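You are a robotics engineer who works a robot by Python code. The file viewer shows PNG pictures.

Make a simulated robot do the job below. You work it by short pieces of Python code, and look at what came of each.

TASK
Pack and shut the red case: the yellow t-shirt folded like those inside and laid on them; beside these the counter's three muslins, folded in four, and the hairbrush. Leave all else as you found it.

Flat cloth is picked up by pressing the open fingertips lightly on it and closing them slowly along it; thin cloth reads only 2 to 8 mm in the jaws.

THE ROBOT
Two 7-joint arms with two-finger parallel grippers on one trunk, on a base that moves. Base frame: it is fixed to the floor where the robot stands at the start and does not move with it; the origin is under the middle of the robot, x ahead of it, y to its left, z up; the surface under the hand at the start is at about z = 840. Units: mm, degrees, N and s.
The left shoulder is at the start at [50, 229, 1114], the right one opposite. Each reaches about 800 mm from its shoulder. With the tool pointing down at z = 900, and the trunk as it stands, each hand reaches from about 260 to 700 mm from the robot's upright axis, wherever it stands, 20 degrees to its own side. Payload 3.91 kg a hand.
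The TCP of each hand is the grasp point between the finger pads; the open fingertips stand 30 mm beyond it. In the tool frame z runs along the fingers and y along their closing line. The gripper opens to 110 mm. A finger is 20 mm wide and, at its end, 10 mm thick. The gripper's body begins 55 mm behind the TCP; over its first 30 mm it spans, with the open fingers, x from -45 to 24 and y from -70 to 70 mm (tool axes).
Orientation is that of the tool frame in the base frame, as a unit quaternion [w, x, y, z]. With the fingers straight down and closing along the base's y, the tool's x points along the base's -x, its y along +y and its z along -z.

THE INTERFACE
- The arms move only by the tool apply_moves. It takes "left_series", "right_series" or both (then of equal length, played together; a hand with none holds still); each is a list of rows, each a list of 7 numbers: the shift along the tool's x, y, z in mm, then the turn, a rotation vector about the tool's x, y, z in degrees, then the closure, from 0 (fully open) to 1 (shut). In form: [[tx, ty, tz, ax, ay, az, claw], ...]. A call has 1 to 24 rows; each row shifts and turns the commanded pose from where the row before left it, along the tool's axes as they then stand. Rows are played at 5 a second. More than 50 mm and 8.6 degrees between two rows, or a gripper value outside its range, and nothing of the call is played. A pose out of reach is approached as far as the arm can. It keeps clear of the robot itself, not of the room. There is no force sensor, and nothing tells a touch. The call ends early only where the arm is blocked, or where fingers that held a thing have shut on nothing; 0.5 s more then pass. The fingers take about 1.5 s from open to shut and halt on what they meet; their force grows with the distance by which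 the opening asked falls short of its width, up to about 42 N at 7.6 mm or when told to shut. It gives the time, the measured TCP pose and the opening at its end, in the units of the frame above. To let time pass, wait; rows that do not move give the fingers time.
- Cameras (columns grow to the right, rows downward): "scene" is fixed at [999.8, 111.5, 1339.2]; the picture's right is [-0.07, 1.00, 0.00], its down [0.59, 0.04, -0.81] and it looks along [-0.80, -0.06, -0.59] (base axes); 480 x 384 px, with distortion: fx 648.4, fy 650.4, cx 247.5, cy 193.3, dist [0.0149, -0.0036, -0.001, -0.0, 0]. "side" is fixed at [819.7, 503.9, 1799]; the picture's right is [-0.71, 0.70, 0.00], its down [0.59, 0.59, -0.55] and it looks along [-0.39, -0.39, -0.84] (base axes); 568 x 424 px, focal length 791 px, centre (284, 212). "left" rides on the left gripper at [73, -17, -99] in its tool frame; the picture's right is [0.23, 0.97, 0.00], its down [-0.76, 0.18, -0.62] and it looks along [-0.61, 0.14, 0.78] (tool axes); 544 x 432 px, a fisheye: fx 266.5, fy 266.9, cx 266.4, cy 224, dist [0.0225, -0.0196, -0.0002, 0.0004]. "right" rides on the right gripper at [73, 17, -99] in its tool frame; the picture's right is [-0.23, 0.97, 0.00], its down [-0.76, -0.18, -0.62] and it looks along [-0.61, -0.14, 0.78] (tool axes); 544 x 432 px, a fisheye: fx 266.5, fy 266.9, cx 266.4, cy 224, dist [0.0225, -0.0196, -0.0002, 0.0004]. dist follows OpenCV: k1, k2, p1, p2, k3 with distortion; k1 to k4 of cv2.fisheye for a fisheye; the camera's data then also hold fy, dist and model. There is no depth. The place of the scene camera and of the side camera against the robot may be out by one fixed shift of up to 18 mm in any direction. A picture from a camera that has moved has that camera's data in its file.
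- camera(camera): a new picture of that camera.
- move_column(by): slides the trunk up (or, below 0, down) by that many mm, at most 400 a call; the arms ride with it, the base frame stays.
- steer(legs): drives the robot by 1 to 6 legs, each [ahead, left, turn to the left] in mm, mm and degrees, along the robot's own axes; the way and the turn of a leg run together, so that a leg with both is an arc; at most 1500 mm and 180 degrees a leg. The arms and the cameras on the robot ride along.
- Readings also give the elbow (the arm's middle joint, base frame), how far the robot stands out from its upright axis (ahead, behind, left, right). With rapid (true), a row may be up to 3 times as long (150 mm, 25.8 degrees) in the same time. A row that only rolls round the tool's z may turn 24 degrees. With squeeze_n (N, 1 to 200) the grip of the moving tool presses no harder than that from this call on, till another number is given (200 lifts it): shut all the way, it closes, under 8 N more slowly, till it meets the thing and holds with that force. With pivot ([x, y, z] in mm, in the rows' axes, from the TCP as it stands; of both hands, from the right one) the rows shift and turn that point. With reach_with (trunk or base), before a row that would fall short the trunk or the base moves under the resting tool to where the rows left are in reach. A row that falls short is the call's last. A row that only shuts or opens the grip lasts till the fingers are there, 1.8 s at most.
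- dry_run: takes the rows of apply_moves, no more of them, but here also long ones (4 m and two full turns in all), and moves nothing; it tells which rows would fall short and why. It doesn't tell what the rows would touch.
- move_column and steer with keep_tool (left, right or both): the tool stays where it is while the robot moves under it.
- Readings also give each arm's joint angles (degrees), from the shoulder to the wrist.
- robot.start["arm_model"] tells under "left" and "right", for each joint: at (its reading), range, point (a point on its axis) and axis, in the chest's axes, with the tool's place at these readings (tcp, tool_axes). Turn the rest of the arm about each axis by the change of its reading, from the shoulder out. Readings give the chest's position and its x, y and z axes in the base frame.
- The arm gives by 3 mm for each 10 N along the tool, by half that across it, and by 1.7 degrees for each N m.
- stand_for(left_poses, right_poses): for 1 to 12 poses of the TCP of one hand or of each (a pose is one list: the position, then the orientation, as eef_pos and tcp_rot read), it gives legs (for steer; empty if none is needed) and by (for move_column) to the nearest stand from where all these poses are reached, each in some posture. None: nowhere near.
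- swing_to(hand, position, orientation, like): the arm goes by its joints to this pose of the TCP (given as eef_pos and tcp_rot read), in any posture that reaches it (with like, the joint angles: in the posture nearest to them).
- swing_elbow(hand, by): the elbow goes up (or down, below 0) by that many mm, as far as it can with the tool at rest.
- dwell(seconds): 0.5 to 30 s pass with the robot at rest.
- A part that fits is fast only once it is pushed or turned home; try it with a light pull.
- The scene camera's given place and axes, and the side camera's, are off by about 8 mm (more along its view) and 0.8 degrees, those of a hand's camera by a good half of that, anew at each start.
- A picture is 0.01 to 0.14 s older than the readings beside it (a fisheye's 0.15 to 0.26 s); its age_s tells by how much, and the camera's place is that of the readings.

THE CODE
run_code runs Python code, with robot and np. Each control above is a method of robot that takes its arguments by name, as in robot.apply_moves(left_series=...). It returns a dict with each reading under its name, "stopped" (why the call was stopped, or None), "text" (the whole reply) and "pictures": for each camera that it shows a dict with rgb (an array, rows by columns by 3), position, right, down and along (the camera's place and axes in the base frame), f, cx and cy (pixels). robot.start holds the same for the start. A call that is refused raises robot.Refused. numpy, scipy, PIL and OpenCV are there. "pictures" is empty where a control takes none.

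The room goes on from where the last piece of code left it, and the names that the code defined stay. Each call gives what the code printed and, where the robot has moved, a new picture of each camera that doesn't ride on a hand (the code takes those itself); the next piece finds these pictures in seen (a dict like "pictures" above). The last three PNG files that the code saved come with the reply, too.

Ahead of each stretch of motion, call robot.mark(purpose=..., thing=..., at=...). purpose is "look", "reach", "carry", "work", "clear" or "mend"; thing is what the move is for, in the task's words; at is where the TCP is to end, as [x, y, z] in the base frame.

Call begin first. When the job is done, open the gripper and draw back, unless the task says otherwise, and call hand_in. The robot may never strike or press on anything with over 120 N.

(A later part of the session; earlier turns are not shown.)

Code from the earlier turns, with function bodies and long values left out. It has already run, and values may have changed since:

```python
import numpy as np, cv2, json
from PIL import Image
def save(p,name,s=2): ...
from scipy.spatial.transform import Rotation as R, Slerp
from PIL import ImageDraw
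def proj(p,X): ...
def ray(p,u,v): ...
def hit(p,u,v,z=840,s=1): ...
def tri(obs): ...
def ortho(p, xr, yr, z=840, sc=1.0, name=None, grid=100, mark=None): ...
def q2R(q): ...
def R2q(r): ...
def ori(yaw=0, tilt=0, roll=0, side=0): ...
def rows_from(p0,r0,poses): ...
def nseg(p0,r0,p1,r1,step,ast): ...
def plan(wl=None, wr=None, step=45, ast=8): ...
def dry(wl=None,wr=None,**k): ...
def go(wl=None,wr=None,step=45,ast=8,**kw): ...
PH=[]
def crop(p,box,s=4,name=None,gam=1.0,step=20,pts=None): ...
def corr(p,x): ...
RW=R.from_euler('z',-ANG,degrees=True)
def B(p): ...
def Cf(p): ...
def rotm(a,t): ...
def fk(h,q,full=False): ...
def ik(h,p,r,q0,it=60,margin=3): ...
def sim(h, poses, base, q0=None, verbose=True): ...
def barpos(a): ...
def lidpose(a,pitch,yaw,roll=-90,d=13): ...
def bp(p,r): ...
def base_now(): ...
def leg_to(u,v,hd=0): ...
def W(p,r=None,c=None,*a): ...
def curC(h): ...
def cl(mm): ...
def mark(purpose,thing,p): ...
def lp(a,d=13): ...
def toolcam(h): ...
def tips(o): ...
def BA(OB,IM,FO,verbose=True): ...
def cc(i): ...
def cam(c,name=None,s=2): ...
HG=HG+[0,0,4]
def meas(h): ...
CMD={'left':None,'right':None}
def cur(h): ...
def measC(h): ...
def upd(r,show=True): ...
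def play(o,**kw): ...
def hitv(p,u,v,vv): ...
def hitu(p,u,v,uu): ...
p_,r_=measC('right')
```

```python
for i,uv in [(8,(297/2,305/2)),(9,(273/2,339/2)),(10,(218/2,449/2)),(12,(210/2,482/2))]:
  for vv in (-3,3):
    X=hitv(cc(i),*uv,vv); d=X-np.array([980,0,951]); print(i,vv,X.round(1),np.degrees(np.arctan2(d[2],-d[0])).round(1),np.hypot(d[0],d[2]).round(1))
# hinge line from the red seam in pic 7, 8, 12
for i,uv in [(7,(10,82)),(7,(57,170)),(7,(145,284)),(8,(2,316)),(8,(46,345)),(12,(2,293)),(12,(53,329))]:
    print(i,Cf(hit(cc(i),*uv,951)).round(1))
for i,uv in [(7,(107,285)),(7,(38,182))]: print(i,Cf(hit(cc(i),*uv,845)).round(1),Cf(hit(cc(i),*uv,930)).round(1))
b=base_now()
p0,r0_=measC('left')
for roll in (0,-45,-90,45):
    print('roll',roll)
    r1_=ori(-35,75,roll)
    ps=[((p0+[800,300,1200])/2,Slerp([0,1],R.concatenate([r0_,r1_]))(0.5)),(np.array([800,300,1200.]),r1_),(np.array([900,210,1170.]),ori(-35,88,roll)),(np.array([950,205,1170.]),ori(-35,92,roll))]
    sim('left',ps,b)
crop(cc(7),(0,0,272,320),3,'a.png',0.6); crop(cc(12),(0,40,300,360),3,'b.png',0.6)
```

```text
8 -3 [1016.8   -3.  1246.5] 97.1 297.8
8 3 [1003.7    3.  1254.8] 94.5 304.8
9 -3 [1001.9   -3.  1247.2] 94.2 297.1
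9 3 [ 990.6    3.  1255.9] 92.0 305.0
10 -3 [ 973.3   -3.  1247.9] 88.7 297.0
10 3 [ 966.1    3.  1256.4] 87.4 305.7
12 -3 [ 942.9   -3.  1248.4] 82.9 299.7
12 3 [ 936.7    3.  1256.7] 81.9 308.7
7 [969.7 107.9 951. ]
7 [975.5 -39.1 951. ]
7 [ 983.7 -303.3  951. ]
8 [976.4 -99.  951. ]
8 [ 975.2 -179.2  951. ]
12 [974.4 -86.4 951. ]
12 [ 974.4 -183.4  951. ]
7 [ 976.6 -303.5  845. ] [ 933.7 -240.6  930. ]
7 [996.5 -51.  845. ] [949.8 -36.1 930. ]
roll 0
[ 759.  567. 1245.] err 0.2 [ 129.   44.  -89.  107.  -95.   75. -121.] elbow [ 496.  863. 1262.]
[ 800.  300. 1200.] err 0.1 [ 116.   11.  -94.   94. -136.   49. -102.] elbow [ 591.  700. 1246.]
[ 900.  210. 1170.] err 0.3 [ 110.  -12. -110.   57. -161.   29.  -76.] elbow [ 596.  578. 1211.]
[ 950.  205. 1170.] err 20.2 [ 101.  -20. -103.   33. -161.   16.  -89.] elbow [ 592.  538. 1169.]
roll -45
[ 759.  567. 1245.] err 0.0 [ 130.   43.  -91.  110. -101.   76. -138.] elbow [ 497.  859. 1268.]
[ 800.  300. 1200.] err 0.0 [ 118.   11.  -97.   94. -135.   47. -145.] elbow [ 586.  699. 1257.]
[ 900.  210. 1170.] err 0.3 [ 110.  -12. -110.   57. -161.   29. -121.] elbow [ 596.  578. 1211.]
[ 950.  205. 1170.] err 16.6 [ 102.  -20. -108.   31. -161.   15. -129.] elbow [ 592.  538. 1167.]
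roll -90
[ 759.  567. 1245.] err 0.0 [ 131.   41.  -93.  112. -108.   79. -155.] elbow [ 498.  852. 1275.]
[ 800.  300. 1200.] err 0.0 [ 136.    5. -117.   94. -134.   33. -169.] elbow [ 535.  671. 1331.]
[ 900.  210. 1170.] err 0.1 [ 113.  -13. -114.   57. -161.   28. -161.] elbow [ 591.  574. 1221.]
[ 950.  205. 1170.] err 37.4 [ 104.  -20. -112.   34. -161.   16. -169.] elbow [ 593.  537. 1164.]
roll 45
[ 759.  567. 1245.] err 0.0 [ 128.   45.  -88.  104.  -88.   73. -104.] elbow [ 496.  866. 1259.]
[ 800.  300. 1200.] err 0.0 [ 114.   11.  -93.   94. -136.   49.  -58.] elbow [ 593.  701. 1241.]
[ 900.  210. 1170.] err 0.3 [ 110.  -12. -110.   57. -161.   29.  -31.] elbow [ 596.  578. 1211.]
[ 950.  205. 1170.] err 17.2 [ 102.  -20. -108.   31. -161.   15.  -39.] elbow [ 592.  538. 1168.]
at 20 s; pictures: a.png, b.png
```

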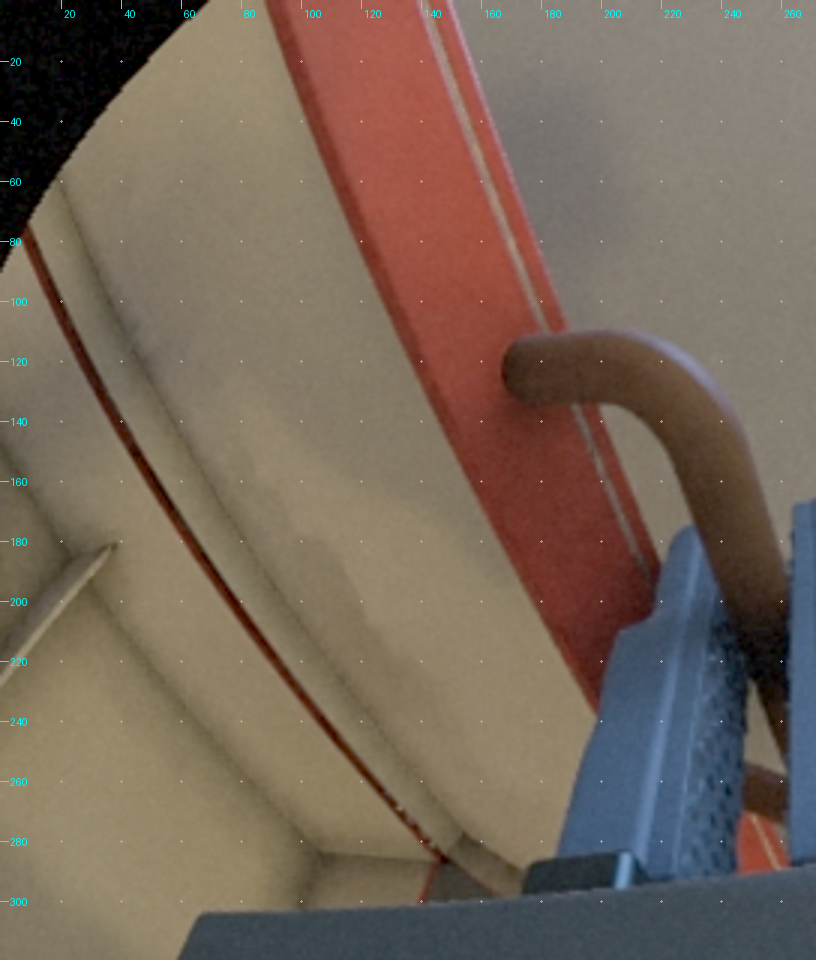

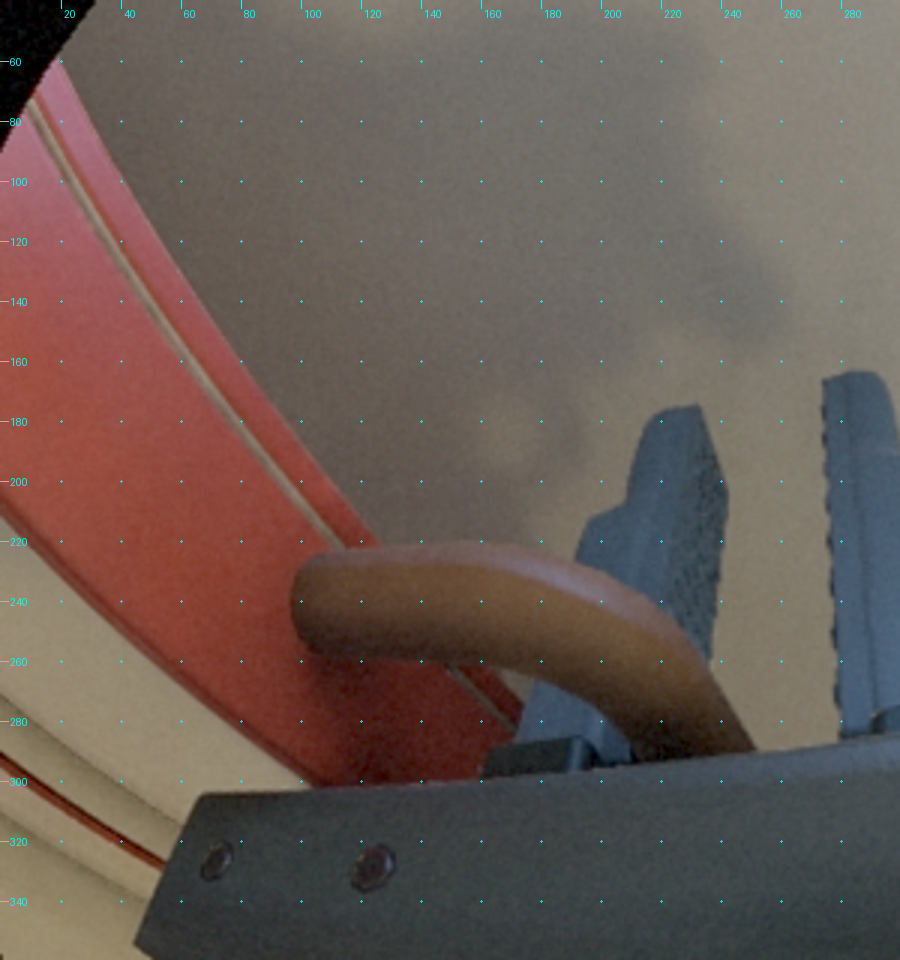

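```python
w1=[W([790,330,1200],ori(-36,68,-55),1.0)]
dry(w1+[W([925,220,1150],ori(-38,85,-55),1.0)])
```

```text
18 rows: every row is in reach
at 20 s; pictures: scene, side
```

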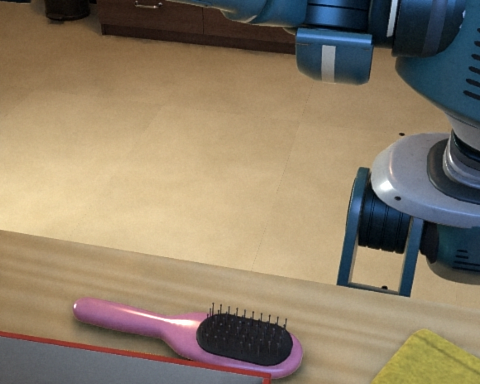

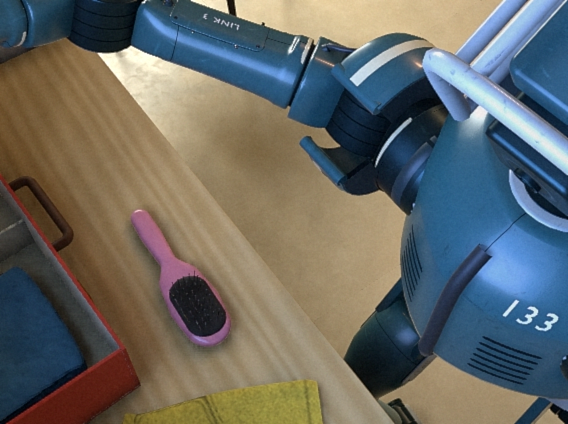

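```python
mark('reach','red case lid',[920,222,1150])
go(w1)
pl=cam('left','a.png')
```

```text
t 23.5 stop None | L [ 790.1  329.8 1199.2] 0.0 | R [ 973.6  -36.4 1289.5] 19.8 | base [ 262.8  432.2 1114.9    0.1]
  left err [ 0.1 -0.2 -0.8] 0.3 joints [118.0, 15.4, -93.6, 96.5, -121.8, 49.1, -167.3] elbow [ 578.  724. 1257.]
pic 13 left [ 729.  436. 1185.]
at 23 s; pictures: scene, side, a.png
```

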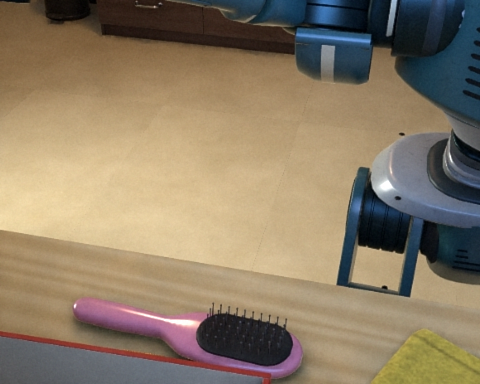

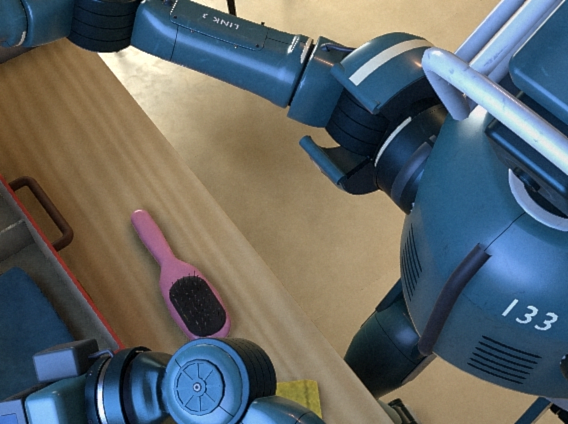

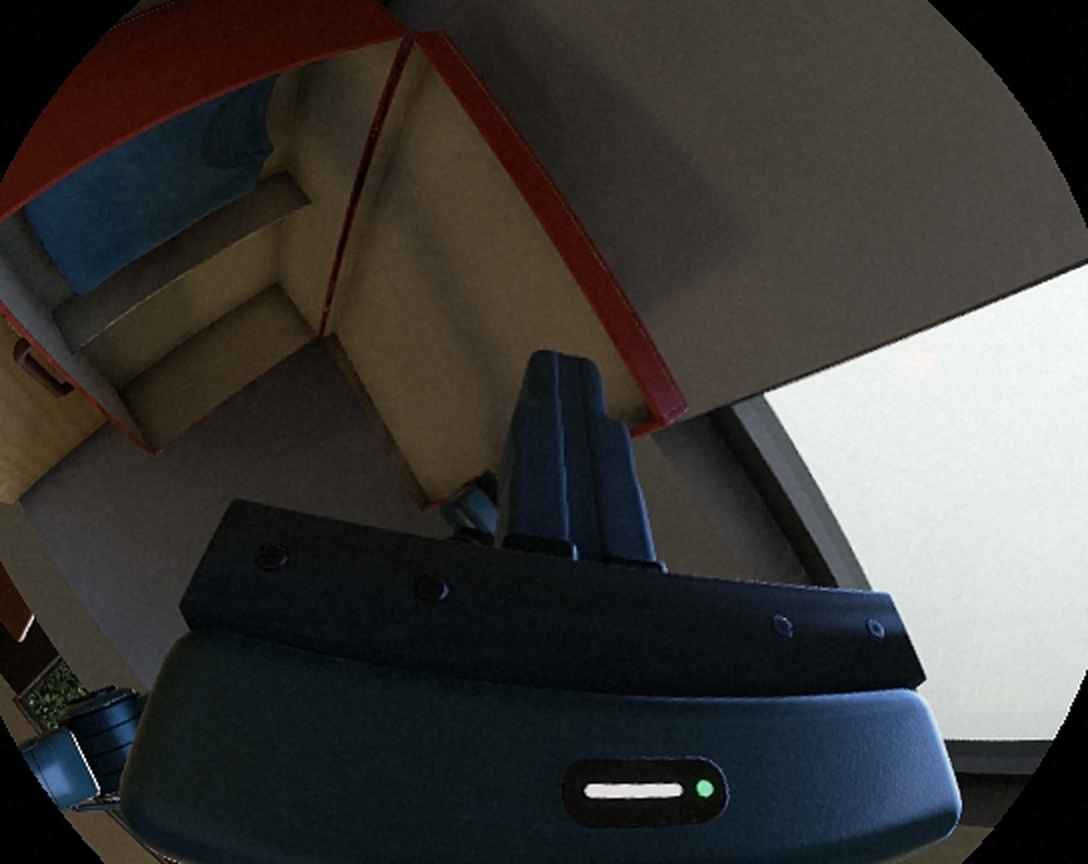

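```python
p=cc(13)
for n,uv in [('hinge',(408,37)),('top in',(667,421)),('top out',(687,408)),('bot out',(442,31))]:
    print(n,hitv(p,uv[0]/2,uv[1]/2,226).round(1),hitv(p,uv[0]/2,uv[1]/2,231).round(1))
print('hinge R',tri([(p,161.5,168),(cc(7),145,284)]))
print('hinge R',Cf(tri([(p,161.5,168),(cc(7),145,284)])[0]))
print('divider top back',Cf(tri([(p,155.5,101),(cc(7),38,182)])[0]),'floor BR',Cf(tri([(p,138,142),(cc(7),107,285)])[0]))
for uv in [(246,133),(300,124),(380,117),(450,116)]: print('back edge',Cf(hit(cc(3),*uv,840)).round(1))
for uv in [(40,49),(100,55),(200,82),(300,124)]: print('back edge',Cf(hit(cc(2),*uv,840)).round(1))
for uv in [(350,205),(450,166),(540,132)]: print('sill',hitu(p,*uv,1042).round())
crop(p,(0,0,220,240),5,'a.png',0.55)
```

```text
hinge [957.  226.  960.4] [951.5 231.  965.5]
top in [ 919.6  226.  1251.1] [ 915.   231.  1249.3]
top out [ 938.4  226.  1255. ] [ 933.3  231.  1253.2]
bot out [986. 226. 961.] [979.8 231.  966. ]
hinge R (array([ 919.4, -430.3,  964.6]), [1.3, 1.3])
hinge R [ 972.90357438 -289.67755341  964.6       ]
divider top back [965.87188756 -41.69300676 898.5       ] floor BR [ 968.06326885 -297.88312727  851.8       ]
back edge [1036.2  218.3  840. ]
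back edge [1035.5  338.4  840. ]
back edge [1040.4  527.5  840. ]
back edge [1046.3  736.4  840. ]
back edge [1036.2  275.   840. ]
back edge [1028.7  477.   840. ]
back edge [1033.5  741.2  840. ]
back edge [1046.3 1010.8  840. ]
sill [1042.  135. 1298.]
sill [1042.  322. 1298.]
sill [1042.  451. 1300.]
at 23 s; pictures: a.png
```

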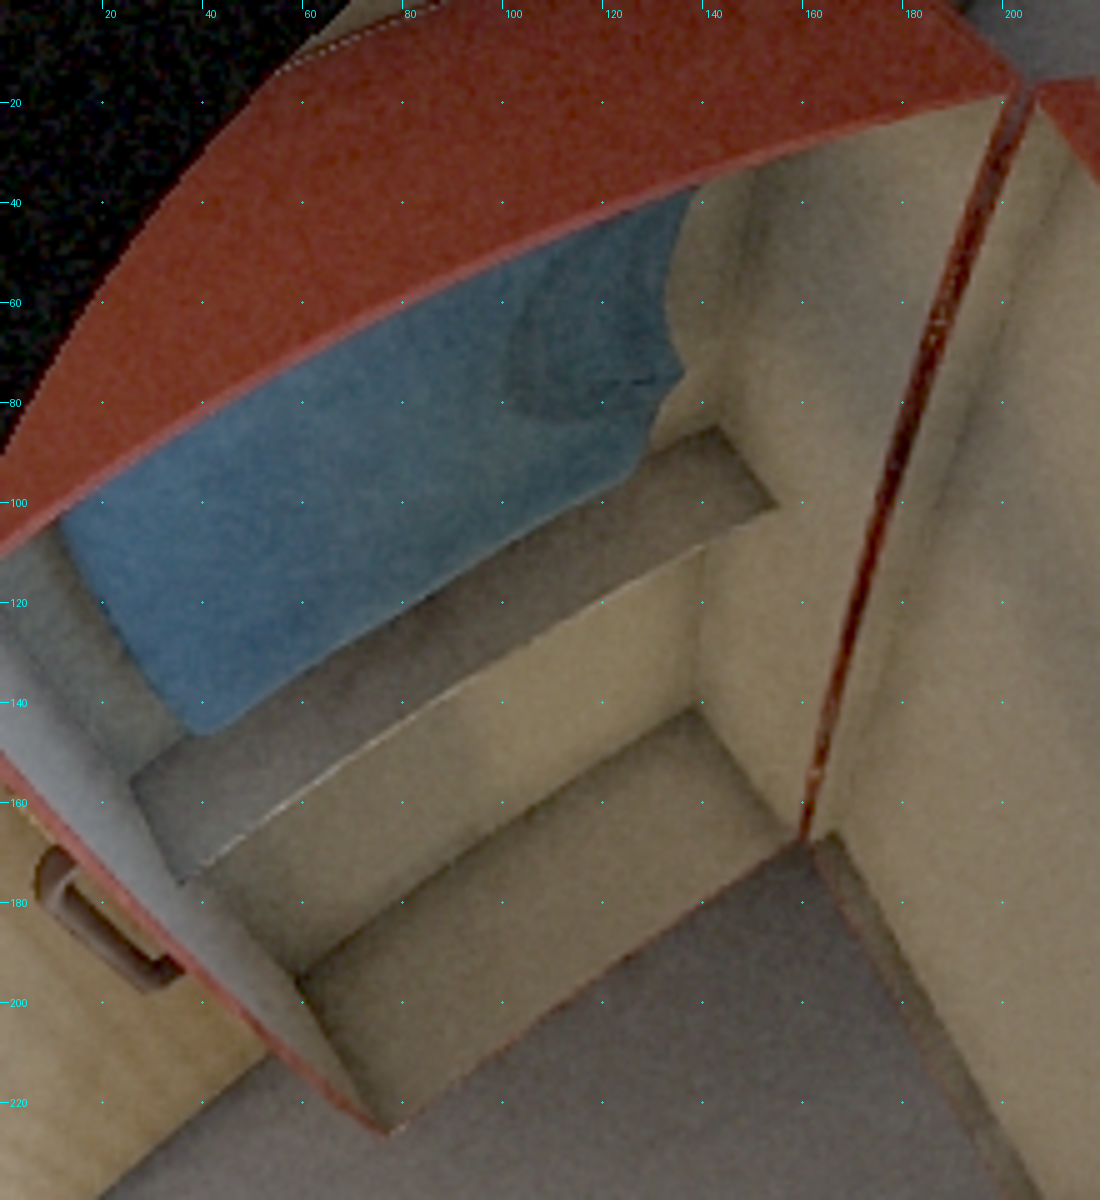

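```python
rl=ori(-39,86,-50)
w2=[W([885,238,1156],rl,1.0),W([926,204,1152],rl,1.0,15)]
r=dry(w2)
if 'every row' in r['text']:
    mark('work','red case lid',[926,204,1152])
    go(w2)
    pl=cam('left','a.png'); pr=cam('right','b.png')
```

```text
8 rows: every row is in reach
t 25.6 stop None | L [ 926.4  203.7 1151.2] 0.0 | R [ 973.8  -36.4 1289.4] 19.8 | base [ 262.8  432.2 1114.6    0.1]
  left err [ 0.4 -0.3 -0.8] 0.1 joints [99.6, -14.4, -97.8, 44.0, -155.1, 18.9, -150.5] elbow [ 602.  565. 1161.]
pic 14 left [ 876.  303. 1098.]
pic 15 right [ 888.   52. 1310.]
at 26 s; pictures: scene, side, a.png, b.png
```

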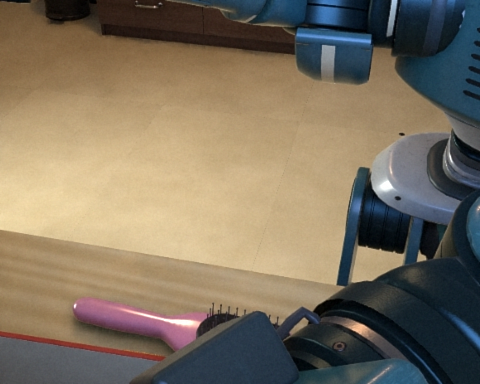

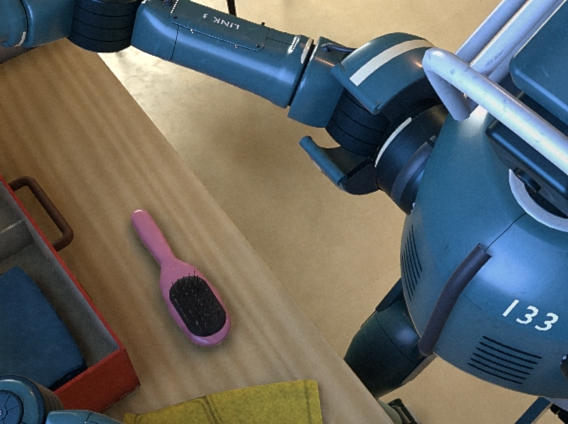

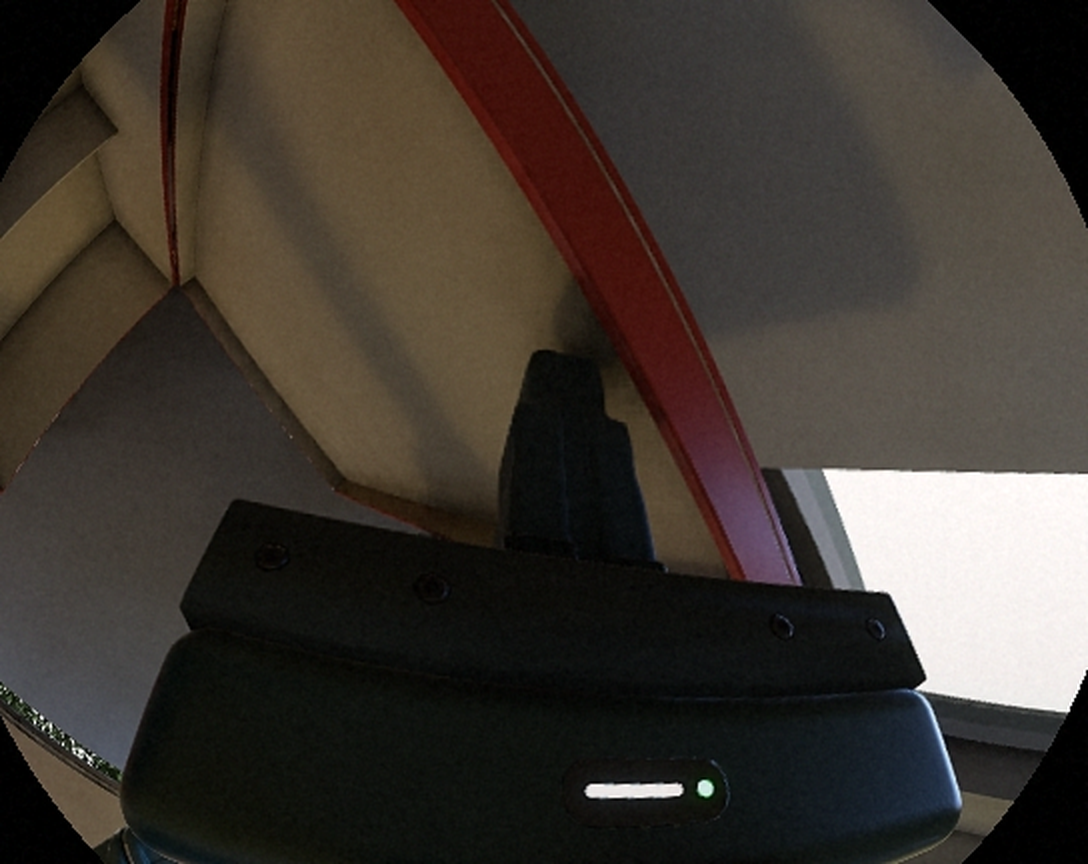

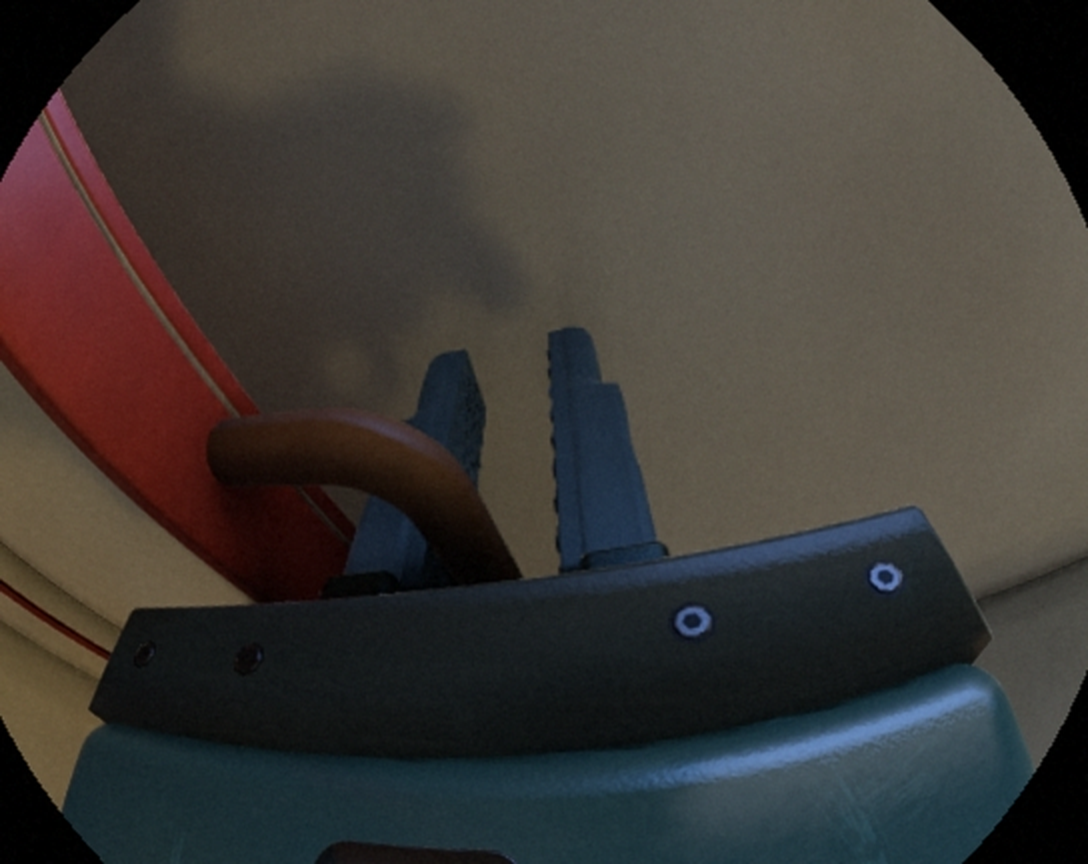

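```python
p_,r_=curC('right'); z_=r_.apply([0,0,1])
rr=ori(-10,90,-90); zz=rr.apply([0,0,1])
def tipu(u): return np.array([u,-40,1215.])-30*zz
mark('work','red case lid',tipu(1020))
w=[W(p_-50*z_+[0,0,-2],r_,None,30),W(p_-92*z_+[0,0,-2],r_,None),W(tipu(918),rr,1.0),W(tipu(955),rr,1.0),W(tipu(1004),rr,1.0,13)]
r=dry(None,w)
if 'every row' in r['text']:
    go(None,w)
    pl=cam('left','a.png'); pr=cam('right','b.png')
```

```text
10 rows: every row is in reach
t 28.0 stop None | L [ 926.3  203.9 1151. ] 0.0 | R [ 974.5  -34.4 1215.2] 0.0 | base [ 262.8  432.2 1113.5    0.1]
  right err [0.  0.4 0.2] 0.2 joints [104.6, 56.4, -94.1, 68.2, -151.2, 24.5, -26.3] elbow [ 495.  -44. 1160.]
pic 16 left [ 876.  304. 1098.]
pic 17 right [ 890.   55. 1233.]
at 28 s; pictures: scene, side, a.png, b.png
```

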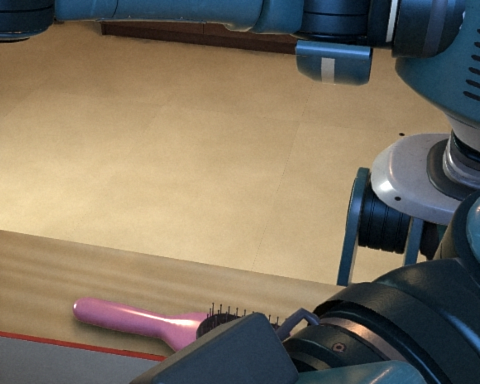

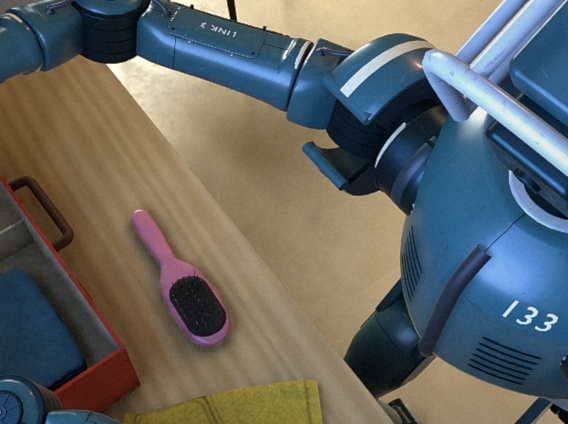

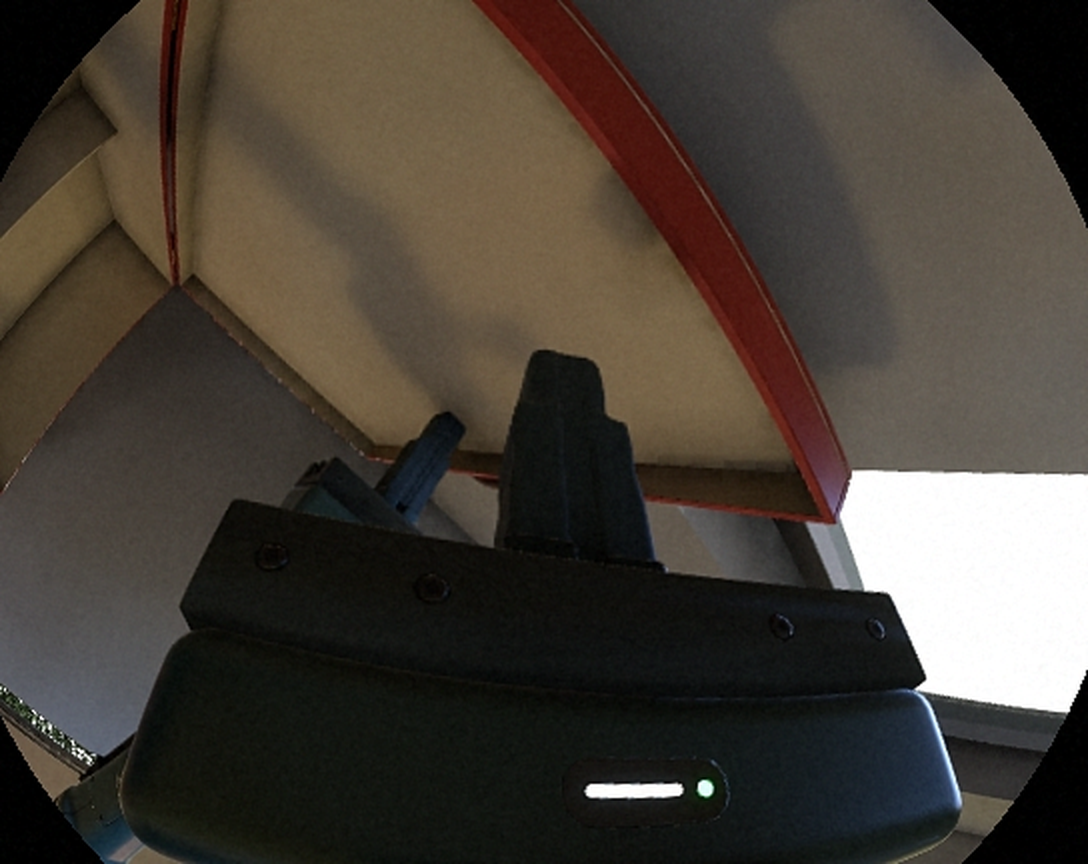

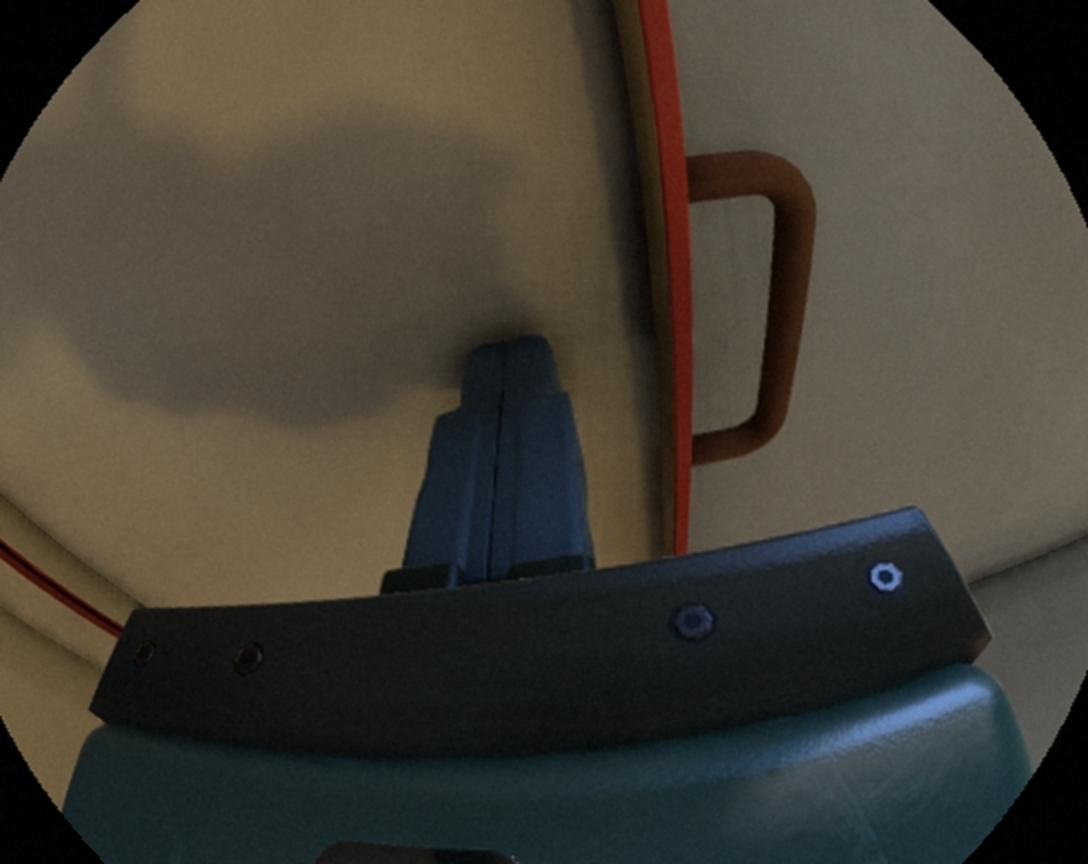

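```python
for u in (1016,1022,1027,1032):
    go(None,[W(tipu(u),rr,1.0,6)])
    e=tipu(u)[0]-measC('right')[0][0]
    if e>1.5: break
pl=cam('left','a.png'); pr=cam('right','b.png')
```

```text
t 28.7 stop None | L [ 925.7  203.9 1151.5] 0.0 | R [ 985.4  -34.5 1215.4] 0.0 | base [ 262.7  432.2 1113.6    0.1]
  right err [-1.   0.3  0.4] 0.2 joints [104.3, 54.0, -94.4, 64.2, -149.9, 22.9, -27.4] elbow [ 505.  -36. 1161.]
t 29.3 stop None | L [ 925.1  203.5 1152. ] 0.0 | R [ 988.5  -35.6 1215.7] 0.0 | base [ 262.7  432.2 1113.6    0.1]
  right err [-3.9 -0.8  0.7] 0.3 joints [104.4, 53.2, -94.7, 62.7, -149.1, 22.4, -28.1] elbow [ 508.  -33. 1162.]
pic 18 left [ 874.  303. 1098.]
pic 19 right [ 904.   54. 1233.]
at 29 s; pictures: scene, side, a.png, b.png
```

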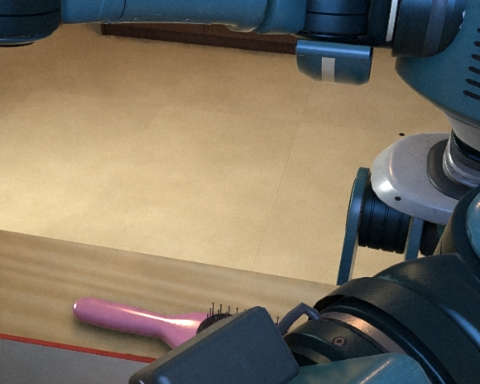

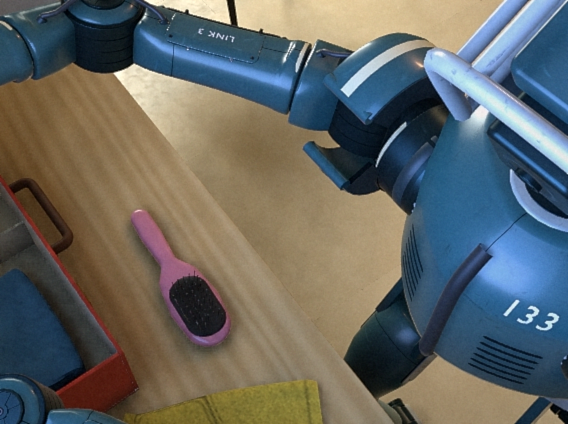

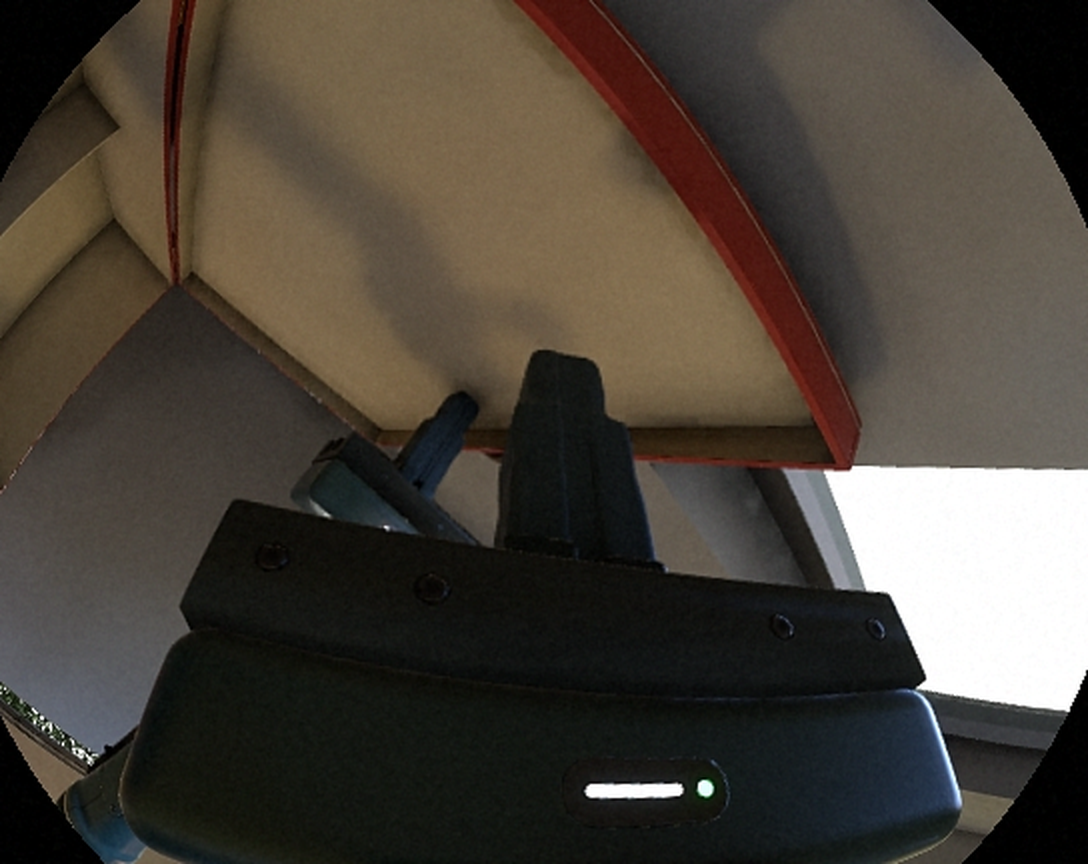

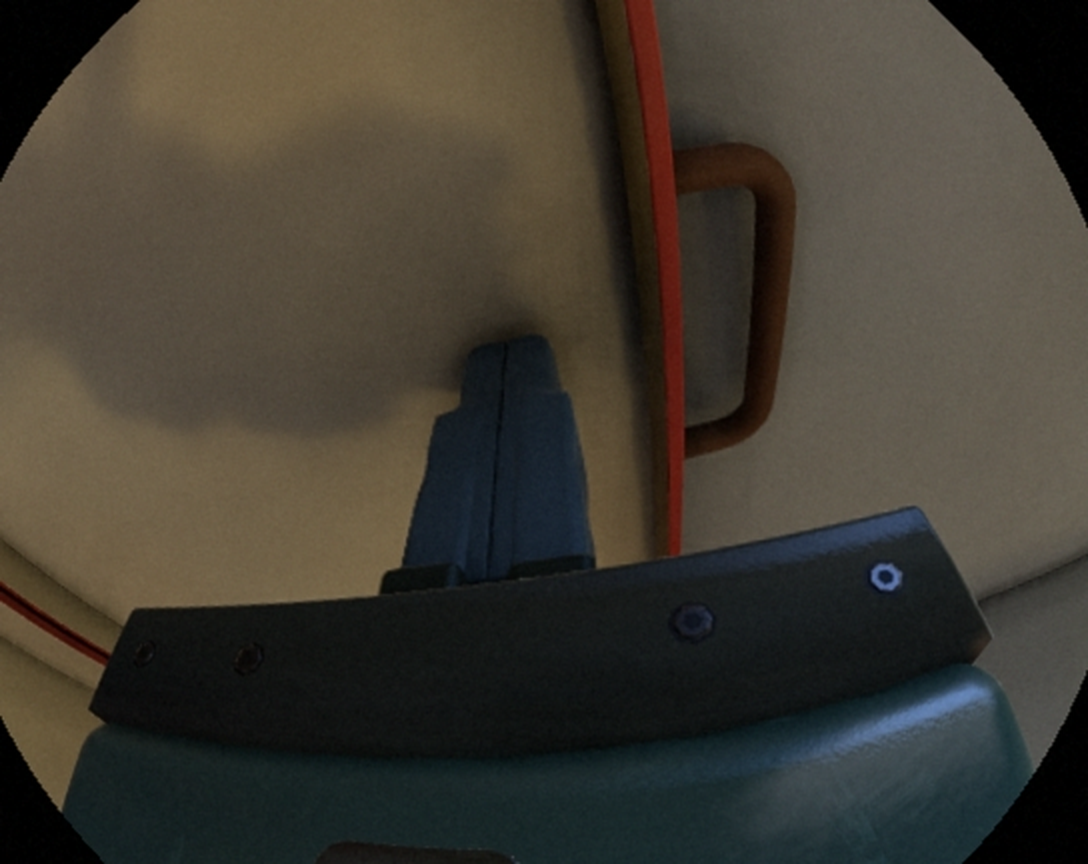

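```python
mark('clear','red case lid',tipu(993))
go(None,[W(tipu(1012),rr,1.0,5),W(tipu(993),rr,1.0,10),W(None,None,None,-5)])
pl=cam('left','a.png'); pr=cam('right','b.png')
```

```text
t 31.2 stop None | L [ 926.1  203.8 1151.1] 0.0 | R [ 963.5  -34.6 1215. ] 0.0 | base [ 262.8  432.2 1113.9    0.1]
  right err [0.  0.2 0. ] 0.2 joints [104.0, 58.6, -92.6, 71.7, -151.9, 26.1, -26.3] elbow [ 486.  -51. 1156.]
pic 20 left [ 875.  303. 1098.]
pic 21 right [ 879.   55. 1232.]
at 31 s; pictures: scene, side, a.png, b.png
```

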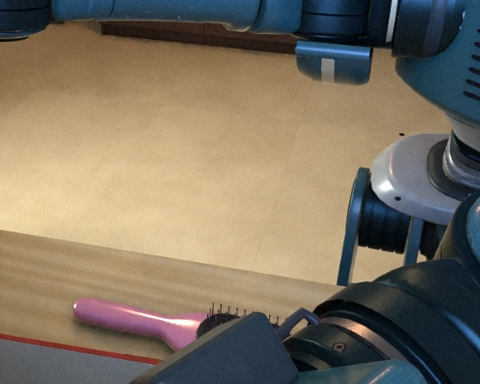

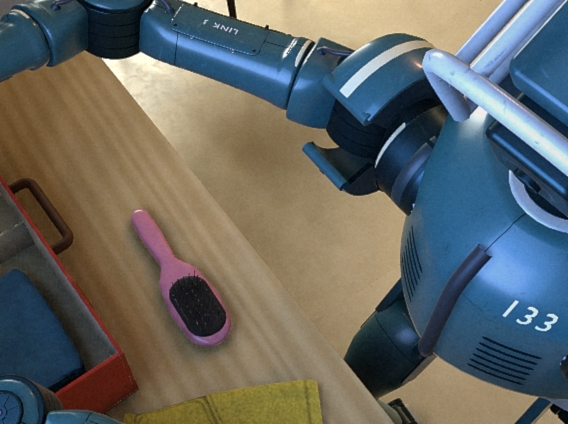

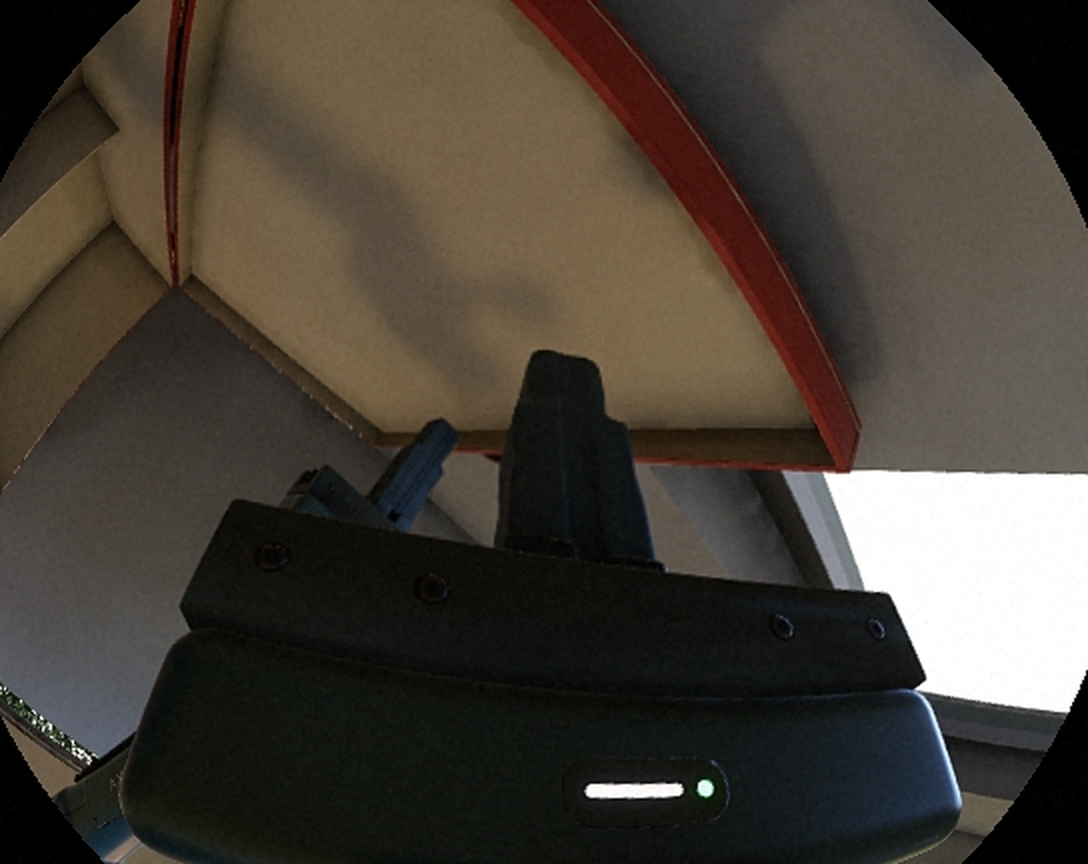

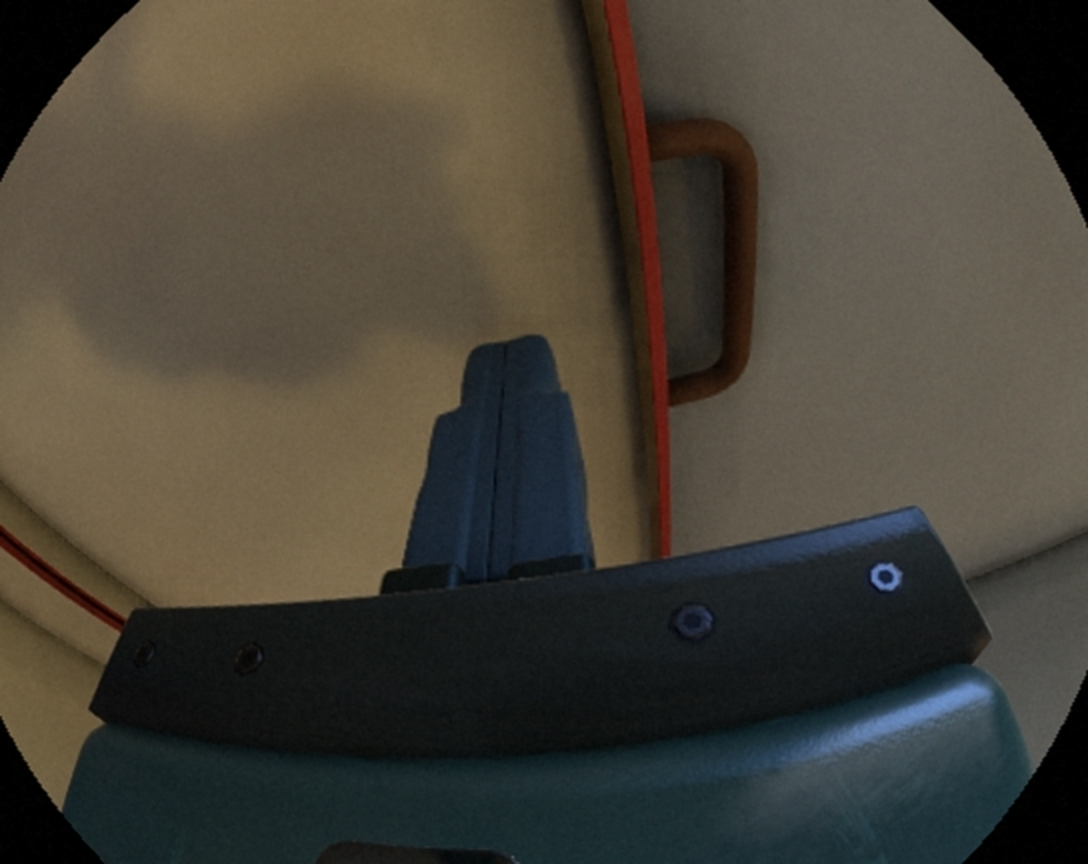

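```python
wl=[W([850,280,1165],ori(-33,70,-40),0.7),W([680,560,1130],ori(0,5,0),0.0)]
wr=[W([890,-15,1205],ori(-8,72,-70),0.7),W([740,85,1110],ori(0,4,0),0.0)]
r=dry(wl,wr)
if 'every row' in r['text']:
    mark('look','t-shirts in the red case',[740,85,1110])
    go(wl,wr)
    pl=cam('left','a.png'); pr=cam('right','b.png')
def orthoC(p,ur,vr,z=840,sc=1.0,name=None,grid=50,gam=0.75,pts=None,alpha=50):
    Wd=int((vr[1]-vr[0])*sc);H=int((ur[1]-ur[0])*sc)
    vs=vr[1]-(np.arange(Wd))/sc; us=ur[1]-(np.arange(H))/sc
    V,U=np.meshgrid(vs,us)
    X=RW.apply(np.stack([U,V,np.full_like(U,z)],-1).reshape(-1,3)).reshape(H,Wd,3)
    uv=proj(p,X).astype(np.float32)
    a=((p['rgb']/255.)**gam*255).astype(np.uint8)
    im=Image.fromarray(cv2.remap(a,uv[...,0],uv[...,1],cv2.INTER_CUBIC)); d=ImageDraw.Draw(im,'RGBA')
    if grid:
        for x in range(int(np.ceil(ur[0]/grid))*grid,int(ur[1])+1,grid):
            v=(ur[1]-x)*sc; d.line([(0,v),(Wd,v)],fill=(0,255,255,alpha)); d.text((2,v+1),str(x),fill=(0,255,255,255))
        for y in range(int(np.ceil(vr[0]/grid))*grid,int(vr[1])+1,grid):
            u=(vr[1]-y)*sc; d.line([(u,0),(u,H)],fill=(0,255,255,alpha)); d.text((u+2,2),str(y),fill=(0,255,255,255))
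    if pts is not None:
        for q in pts:
            u=(vr[1]-q[1])*sc; v=(ur[1]-q[0])*sc; d.line([(u-5,v),(u+5,v)],fill=(255,0,0,255)); d.line([(u,v-5),(u,v+5)],fill=(255,0,0,255))
    if name: im.save(name)
    return im
orthoC(pr,(620,1000),(-330,260),870,2,'c.png',gam=0.55)
```

```text
17 rows: every row is in reach
t 35.1 stop None | L [ 680.6  559.8 1128.9] 110.0 | R [ 739.8   85.7 1110.9] 110.0 | base [ 262.8  432.2 1115.6    0.1]
  left err [ 0.6 -0.2 -1.1] 0.3 joints [117.9, 35.0, -87.6, 100.5, -68.3, 101.7, -111.9] elbow [ 543.  823. 1240.]
  right err [-0.2  0.7  0.9] 0.4 joints [126.5, 56.4, -107.9, 87.0, -72.6, 100.5, -150.1] elbow [ 466.  -44. 1222.]
pic 22 left [ 600.  542. 1221.]
pic 23 right [ 660.  103. 1205.]
at 35 s; pictures: scene, side, a.png, b.png, c.png
```

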